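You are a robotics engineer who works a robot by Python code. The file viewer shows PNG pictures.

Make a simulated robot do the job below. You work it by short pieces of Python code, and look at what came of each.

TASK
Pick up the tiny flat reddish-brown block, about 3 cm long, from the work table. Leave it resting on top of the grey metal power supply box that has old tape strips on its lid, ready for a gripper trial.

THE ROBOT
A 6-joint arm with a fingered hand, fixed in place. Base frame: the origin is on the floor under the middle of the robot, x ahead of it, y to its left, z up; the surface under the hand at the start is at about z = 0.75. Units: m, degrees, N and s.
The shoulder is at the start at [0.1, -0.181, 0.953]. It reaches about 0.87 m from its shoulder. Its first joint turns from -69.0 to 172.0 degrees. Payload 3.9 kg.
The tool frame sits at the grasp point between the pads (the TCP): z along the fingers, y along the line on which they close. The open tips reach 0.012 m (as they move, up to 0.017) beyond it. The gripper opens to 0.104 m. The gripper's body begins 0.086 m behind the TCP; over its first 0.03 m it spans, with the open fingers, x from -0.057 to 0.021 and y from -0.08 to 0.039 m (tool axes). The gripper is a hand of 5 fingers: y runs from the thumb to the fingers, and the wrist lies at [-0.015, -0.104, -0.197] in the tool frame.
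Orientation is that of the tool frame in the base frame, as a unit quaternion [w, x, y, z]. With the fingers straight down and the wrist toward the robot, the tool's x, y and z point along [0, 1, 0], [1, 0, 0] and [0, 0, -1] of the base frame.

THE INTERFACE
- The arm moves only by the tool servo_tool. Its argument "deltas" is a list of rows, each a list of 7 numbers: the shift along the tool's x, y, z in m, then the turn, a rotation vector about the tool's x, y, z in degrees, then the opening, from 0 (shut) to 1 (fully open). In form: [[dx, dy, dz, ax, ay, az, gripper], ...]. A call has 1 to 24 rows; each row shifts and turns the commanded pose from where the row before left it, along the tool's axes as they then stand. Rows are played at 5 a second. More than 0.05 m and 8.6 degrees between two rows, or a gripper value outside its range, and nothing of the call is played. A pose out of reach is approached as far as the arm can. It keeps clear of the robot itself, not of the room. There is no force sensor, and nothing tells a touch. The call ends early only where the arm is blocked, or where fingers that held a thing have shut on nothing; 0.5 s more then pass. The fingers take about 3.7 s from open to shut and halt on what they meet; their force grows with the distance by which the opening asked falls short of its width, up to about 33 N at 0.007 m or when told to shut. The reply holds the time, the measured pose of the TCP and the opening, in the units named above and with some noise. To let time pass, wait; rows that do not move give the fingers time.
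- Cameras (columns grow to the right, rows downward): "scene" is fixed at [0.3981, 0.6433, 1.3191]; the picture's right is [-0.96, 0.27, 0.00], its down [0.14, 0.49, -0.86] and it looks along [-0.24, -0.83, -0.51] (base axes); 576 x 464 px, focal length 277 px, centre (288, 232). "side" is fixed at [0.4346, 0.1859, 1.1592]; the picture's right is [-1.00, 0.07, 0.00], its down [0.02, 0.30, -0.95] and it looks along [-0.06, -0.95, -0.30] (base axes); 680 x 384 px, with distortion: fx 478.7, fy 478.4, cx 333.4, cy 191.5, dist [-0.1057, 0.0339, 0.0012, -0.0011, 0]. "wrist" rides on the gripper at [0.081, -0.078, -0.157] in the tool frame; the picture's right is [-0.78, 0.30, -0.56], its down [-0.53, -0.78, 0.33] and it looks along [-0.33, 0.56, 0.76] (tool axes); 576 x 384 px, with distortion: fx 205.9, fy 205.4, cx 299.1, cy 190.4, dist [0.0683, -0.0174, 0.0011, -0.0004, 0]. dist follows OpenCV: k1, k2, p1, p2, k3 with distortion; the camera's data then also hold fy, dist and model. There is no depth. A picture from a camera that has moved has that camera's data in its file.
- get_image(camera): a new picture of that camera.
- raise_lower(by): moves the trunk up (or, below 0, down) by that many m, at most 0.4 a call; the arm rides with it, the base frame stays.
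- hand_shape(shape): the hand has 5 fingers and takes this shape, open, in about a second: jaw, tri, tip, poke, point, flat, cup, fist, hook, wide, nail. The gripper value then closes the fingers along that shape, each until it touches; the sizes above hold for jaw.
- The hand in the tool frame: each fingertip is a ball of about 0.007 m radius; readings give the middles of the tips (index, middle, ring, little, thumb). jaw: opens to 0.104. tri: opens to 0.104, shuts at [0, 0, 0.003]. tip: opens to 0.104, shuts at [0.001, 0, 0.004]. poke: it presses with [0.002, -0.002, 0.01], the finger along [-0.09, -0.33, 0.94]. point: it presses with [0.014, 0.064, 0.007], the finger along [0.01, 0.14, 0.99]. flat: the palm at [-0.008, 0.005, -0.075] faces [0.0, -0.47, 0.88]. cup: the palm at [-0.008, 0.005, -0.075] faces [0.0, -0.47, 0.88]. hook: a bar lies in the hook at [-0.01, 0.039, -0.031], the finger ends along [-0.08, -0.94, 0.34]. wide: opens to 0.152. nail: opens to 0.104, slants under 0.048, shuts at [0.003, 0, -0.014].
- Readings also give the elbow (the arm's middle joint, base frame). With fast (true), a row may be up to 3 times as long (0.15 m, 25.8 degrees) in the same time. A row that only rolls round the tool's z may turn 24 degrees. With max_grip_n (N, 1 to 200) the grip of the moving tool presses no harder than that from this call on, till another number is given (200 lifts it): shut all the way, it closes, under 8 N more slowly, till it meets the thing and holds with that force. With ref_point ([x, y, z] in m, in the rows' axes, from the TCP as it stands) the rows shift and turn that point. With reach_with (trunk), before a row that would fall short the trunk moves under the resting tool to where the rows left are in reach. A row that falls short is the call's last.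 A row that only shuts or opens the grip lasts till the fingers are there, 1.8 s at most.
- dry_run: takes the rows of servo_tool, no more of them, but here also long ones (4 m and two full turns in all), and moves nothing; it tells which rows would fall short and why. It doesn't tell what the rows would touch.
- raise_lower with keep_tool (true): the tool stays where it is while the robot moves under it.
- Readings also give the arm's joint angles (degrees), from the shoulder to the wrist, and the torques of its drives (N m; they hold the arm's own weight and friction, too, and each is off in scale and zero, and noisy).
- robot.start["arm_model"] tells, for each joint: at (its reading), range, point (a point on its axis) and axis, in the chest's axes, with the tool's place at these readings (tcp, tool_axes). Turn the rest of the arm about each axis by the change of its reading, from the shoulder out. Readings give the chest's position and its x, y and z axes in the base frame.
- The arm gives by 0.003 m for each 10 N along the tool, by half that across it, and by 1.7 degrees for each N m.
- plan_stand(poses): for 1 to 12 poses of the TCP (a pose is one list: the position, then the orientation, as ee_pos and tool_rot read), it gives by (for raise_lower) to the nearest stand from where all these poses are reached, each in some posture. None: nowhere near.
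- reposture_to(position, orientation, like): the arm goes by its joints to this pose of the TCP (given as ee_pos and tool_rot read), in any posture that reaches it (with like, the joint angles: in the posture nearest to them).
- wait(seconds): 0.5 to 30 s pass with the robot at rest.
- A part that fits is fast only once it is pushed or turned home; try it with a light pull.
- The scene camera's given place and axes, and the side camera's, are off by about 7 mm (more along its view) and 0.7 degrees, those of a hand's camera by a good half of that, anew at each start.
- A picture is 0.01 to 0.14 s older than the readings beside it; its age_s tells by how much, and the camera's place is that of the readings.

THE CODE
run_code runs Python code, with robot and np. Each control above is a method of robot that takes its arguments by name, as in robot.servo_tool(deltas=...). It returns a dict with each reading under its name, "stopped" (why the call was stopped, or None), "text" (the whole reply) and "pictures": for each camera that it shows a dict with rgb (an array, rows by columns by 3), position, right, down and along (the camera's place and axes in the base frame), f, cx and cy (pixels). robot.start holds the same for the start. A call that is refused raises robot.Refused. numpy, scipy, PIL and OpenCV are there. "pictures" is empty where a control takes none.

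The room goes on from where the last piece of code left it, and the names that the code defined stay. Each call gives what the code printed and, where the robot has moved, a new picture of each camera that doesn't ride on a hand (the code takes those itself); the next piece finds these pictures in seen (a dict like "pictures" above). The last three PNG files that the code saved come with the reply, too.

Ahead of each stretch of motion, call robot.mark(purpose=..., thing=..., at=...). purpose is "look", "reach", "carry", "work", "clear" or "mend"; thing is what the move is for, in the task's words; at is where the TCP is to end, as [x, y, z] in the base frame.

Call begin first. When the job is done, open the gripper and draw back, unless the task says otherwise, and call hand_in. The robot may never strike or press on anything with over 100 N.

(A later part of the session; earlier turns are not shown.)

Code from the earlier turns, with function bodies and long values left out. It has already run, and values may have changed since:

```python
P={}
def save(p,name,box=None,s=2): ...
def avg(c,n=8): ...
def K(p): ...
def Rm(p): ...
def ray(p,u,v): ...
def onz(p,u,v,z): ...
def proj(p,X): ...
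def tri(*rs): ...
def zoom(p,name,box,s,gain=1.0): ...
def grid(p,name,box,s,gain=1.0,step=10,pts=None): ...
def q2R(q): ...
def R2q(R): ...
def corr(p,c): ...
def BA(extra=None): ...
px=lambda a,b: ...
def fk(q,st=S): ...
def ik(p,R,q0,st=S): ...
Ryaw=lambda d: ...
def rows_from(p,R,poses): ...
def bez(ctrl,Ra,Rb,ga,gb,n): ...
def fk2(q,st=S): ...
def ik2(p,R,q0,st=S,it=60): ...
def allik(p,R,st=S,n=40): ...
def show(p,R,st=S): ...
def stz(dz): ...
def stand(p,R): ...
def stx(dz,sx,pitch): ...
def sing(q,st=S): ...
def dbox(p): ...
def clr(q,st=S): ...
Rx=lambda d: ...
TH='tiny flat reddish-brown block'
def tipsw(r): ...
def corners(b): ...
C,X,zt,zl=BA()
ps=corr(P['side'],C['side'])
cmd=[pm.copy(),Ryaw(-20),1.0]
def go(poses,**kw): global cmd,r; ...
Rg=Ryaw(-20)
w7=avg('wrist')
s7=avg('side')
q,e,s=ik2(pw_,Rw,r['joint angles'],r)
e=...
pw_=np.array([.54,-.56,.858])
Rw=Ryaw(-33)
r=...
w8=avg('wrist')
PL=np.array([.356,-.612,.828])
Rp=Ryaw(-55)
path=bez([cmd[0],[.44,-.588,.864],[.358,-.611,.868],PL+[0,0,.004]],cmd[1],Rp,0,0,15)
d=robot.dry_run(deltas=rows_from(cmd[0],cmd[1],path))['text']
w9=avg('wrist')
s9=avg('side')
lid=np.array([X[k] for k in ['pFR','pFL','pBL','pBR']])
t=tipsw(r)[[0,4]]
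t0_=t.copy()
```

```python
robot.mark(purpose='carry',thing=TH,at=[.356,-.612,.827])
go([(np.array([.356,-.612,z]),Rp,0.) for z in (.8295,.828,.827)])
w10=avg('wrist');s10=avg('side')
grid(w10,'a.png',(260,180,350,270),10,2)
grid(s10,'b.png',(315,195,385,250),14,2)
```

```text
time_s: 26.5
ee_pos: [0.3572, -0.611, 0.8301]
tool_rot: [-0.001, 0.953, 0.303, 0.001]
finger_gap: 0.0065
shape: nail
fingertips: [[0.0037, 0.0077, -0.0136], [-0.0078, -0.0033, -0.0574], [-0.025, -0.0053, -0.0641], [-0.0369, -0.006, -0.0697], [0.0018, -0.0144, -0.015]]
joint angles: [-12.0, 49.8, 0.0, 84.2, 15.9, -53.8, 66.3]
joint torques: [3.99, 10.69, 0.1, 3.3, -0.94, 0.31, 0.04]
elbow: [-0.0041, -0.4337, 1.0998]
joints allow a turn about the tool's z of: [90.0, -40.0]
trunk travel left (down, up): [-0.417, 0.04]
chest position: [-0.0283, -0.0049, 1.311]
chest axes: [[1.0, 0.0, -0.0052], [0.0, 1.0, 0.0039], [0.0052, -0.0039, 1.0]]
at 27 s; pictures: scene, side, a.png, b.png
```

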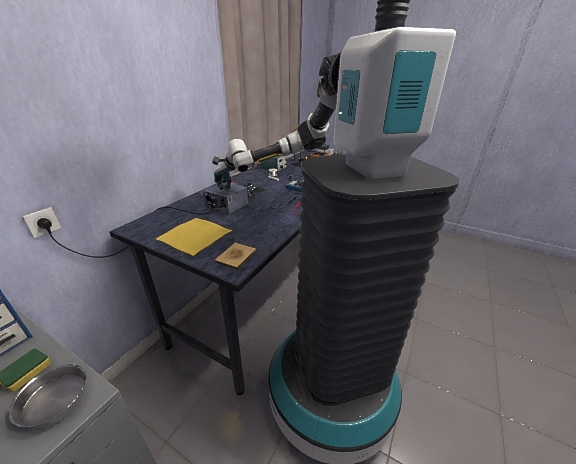

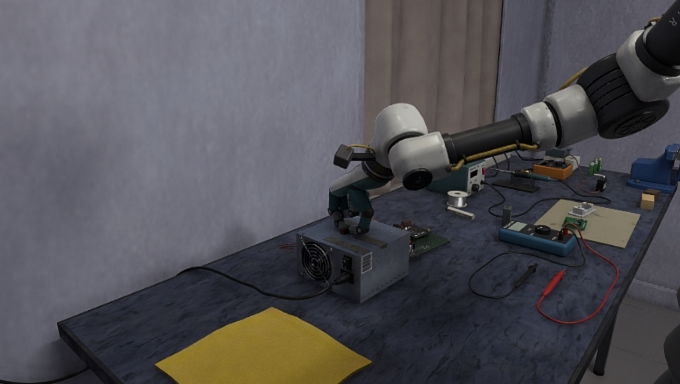

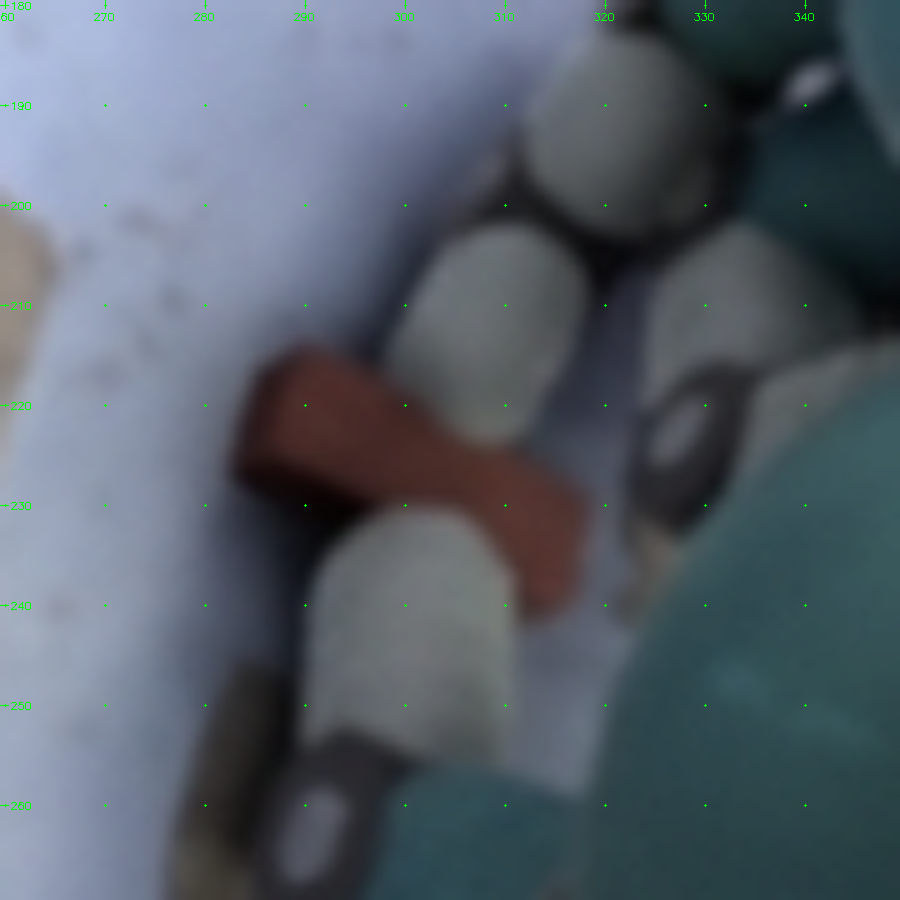

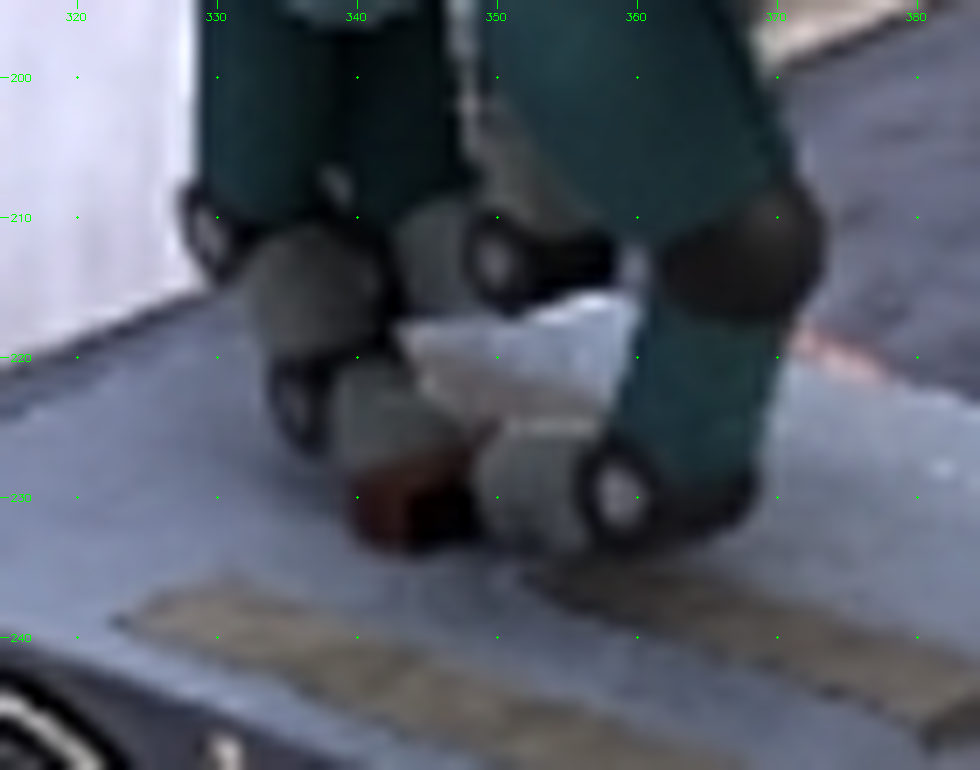

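```python
pe=np.array([.40,-.565,.945])
robot.mark(purpose='clear',thing=TH,at=pe.tolist())
p1=np.array([.356,-.612,.830])
path=[(np.array([.356,-.612,.8285]),Rp,.1),(p1,Rp,.16),(p1,Rp,.25)]
up=bez([p1,[.356,-.612,.90],pe],Rp,Rp,.25,.25,12)
path+=[(p,R,.25 if i<4 else .25+.055*(i-3)) for i,(p,R,g) in enumerate(up)]
print([(round(p[2],3),round(g,2)) for p,R,g in path])
q,e,s=ik2(pe,Rp,r['joint angles'],r);print(q,e,s)
d=robot.dry_run(deltas=rows_from(cmd[0],cmd[1],path))['text'];print(d)
if d.startswith('every row'):
    go(path)
w11=avg('wrist');s11=avg('side')
save(w11,'a.png',None,2)
zoom(s11,'b.png',(280,200,440,320),7,1.5)
save(np.clip(np.abs(s11['rgb'].astype(int)-P['side']['rgb'])*4,0,255).astype(np.uint8),'c.png',None,2)
```

```text
[(np.float64(0.828), 0.1), (np.float64(0.83), 0.16), (np.float64(0.83), 0.25), (np.float64(0.836), 0.25), (np.float64(0.845), 0.25), (np.float64(0.856), 0.25), (np.float64(0.868), 0.25), (np.float64(0.881), 0.3), (np.float64(0.894), 0.36), (np.float64(0.906), 0.42), (np.float64(0.917), 0.47), (np.float64(0.927), 0.53), (np.float64(0.935), 0.58), (np.float64(0.941), 0.64), (np.float64(0.945), 0.69)]
[ -7.2945  57.6128   0.     101.0988  22.4326 -73.6286  69.8392] 6.325362602212008e-09 -0.05333433139314289
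every row is in reach
fingertips at the last pose, as now bent (base frame): [[0.407, -0.569, 0.959], [0.391, -0.567, 1.002], [0.376, -0.575, 1.009], [0.366, -0.581, 1.014], [0.393, -0.552, 0.96]]
time_s: 30.4
ee_pos: [0.3992, -0.5646, 0.9446]
tool_rot: [-0.002, 0.954, 0.301, 0.001]
finger_gap: 0.0726
shape: nail
fingertips: [[0.0, 0.0423, 0.0041], [-0.0078, -0.0034, -0.047], [-0.0251, -0.007, -0.0552], [-0.0365, -0.008, -0.0625], [0.0009, -0.0428, 0.0037]]
joint angles: [-8.1, 58.5, 0.0, 102.1, 22.9, -73.7, 70.9]
joint torques: [5.23, 12.38, 0.24, 3.43, -1.48, 0.29, 0.06]
elbow: [0.0187, -0.4632, 1.1381]
joints allow a turn about the tool's z of: [70.0, -20.0]
trunk travel left (down, up): [-0.417, 0.04]
chest position: [-0.0276, -0.0051, 1.3109]
chest axes: [[1.0, 0.0, -0.0057], [0.0, 1.0, 0.004], [0.0057, -0.004, 1.0]]
at 30 s; pictures: scene, side, a.png, b.png, c.png
```

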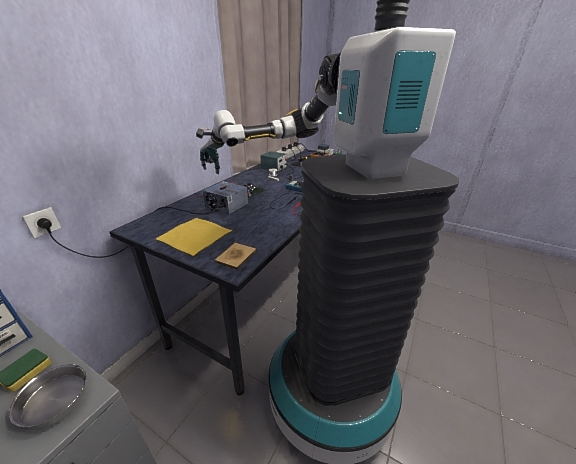

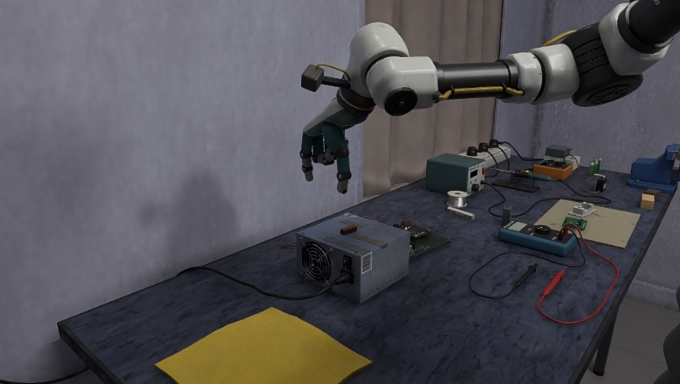

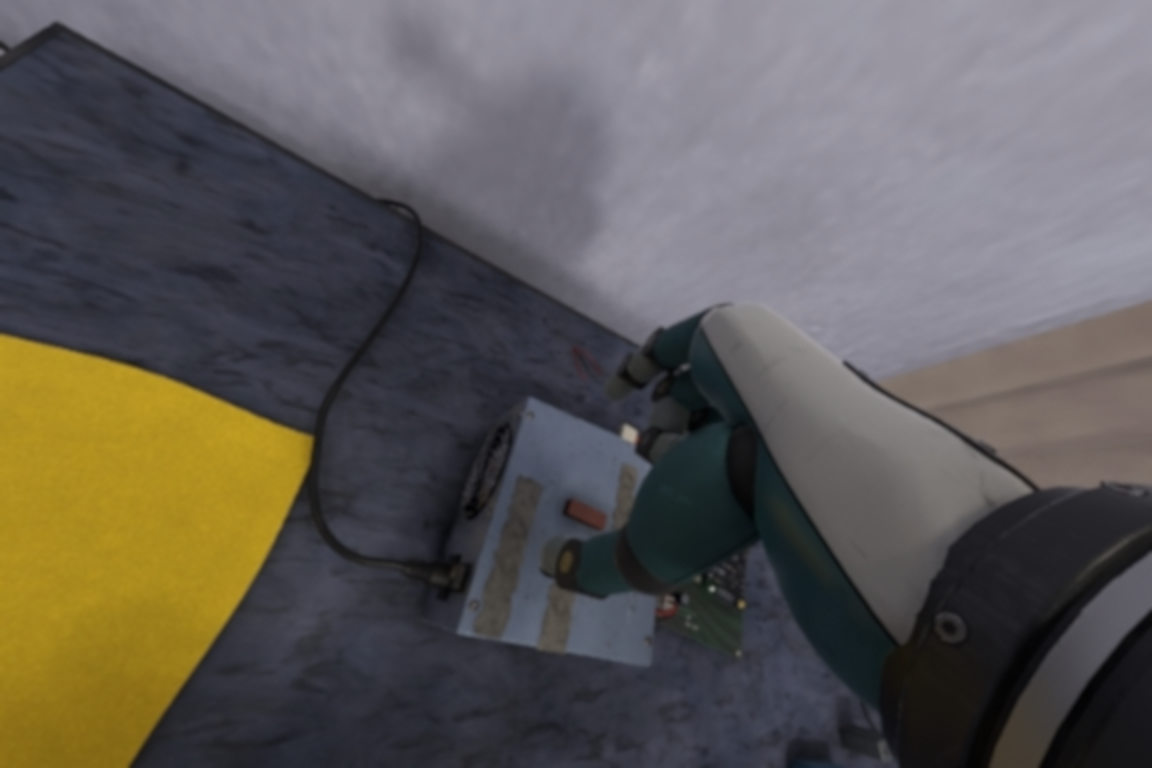

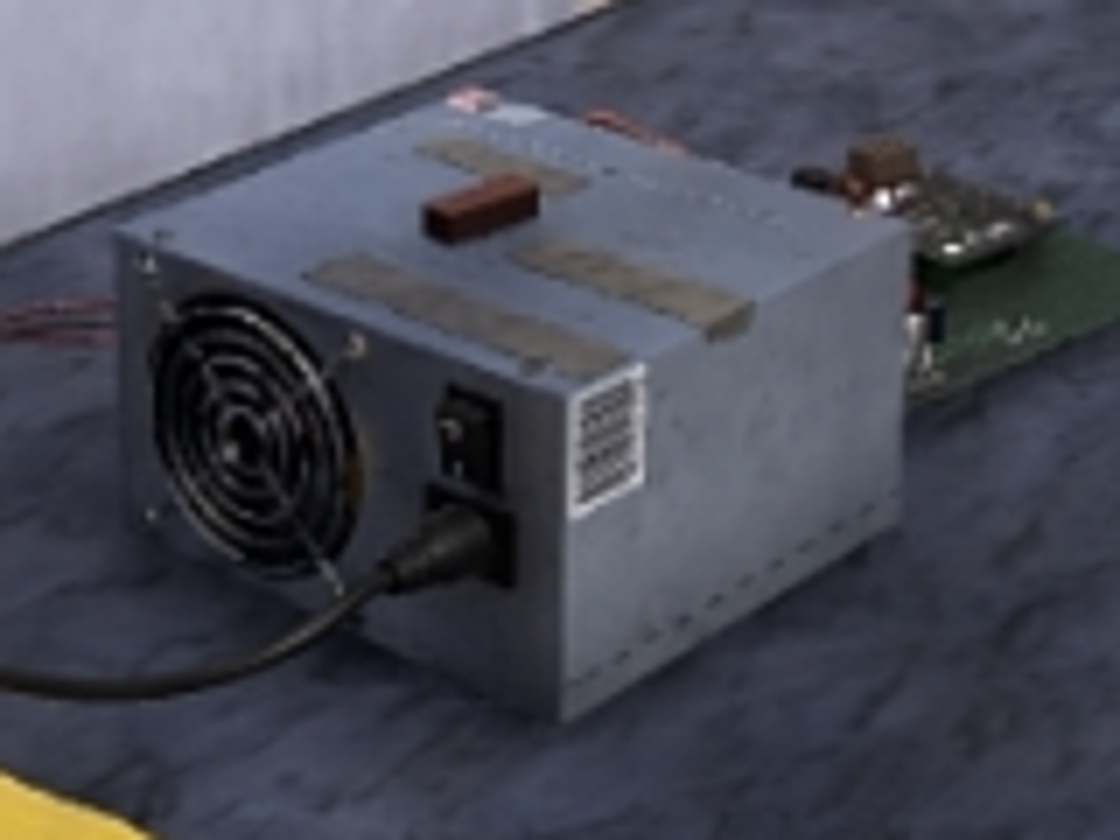

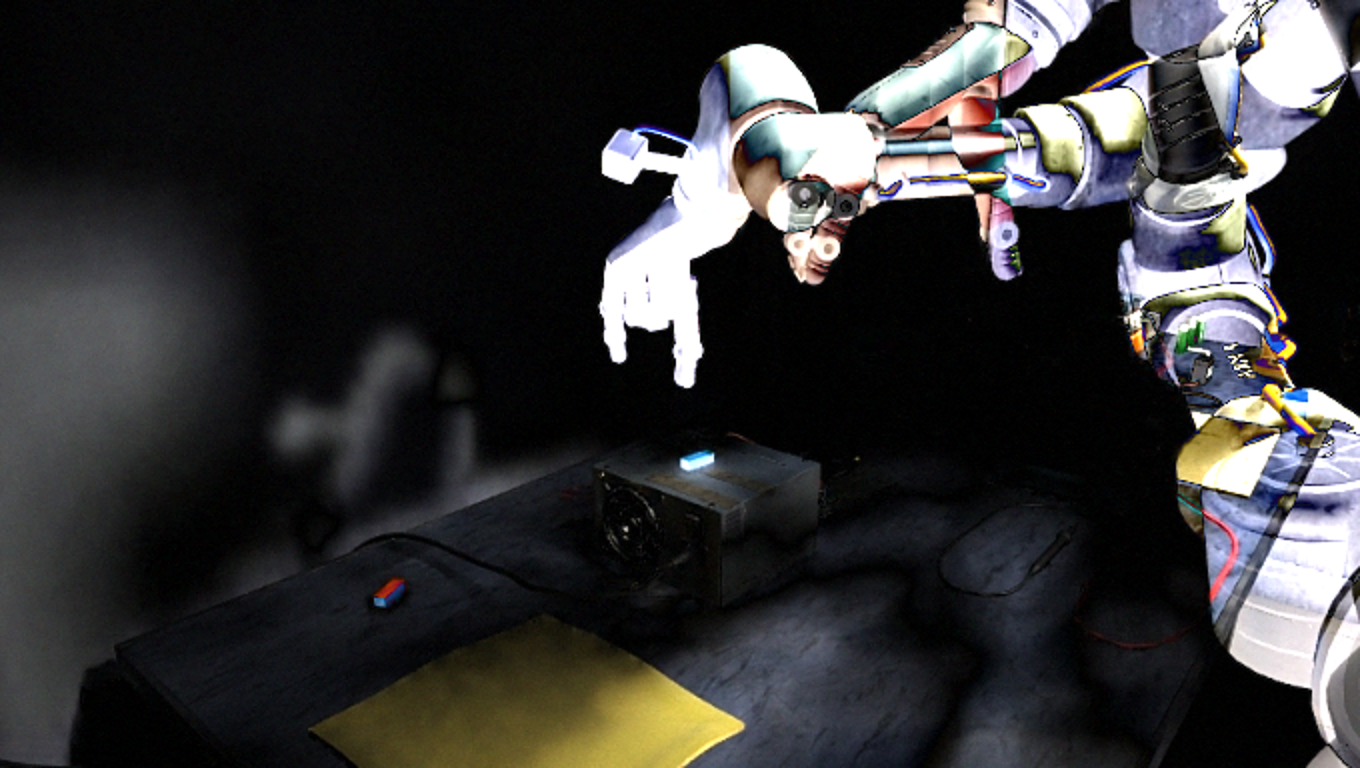

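Request:
hand_in()

```text
Handed in.
```

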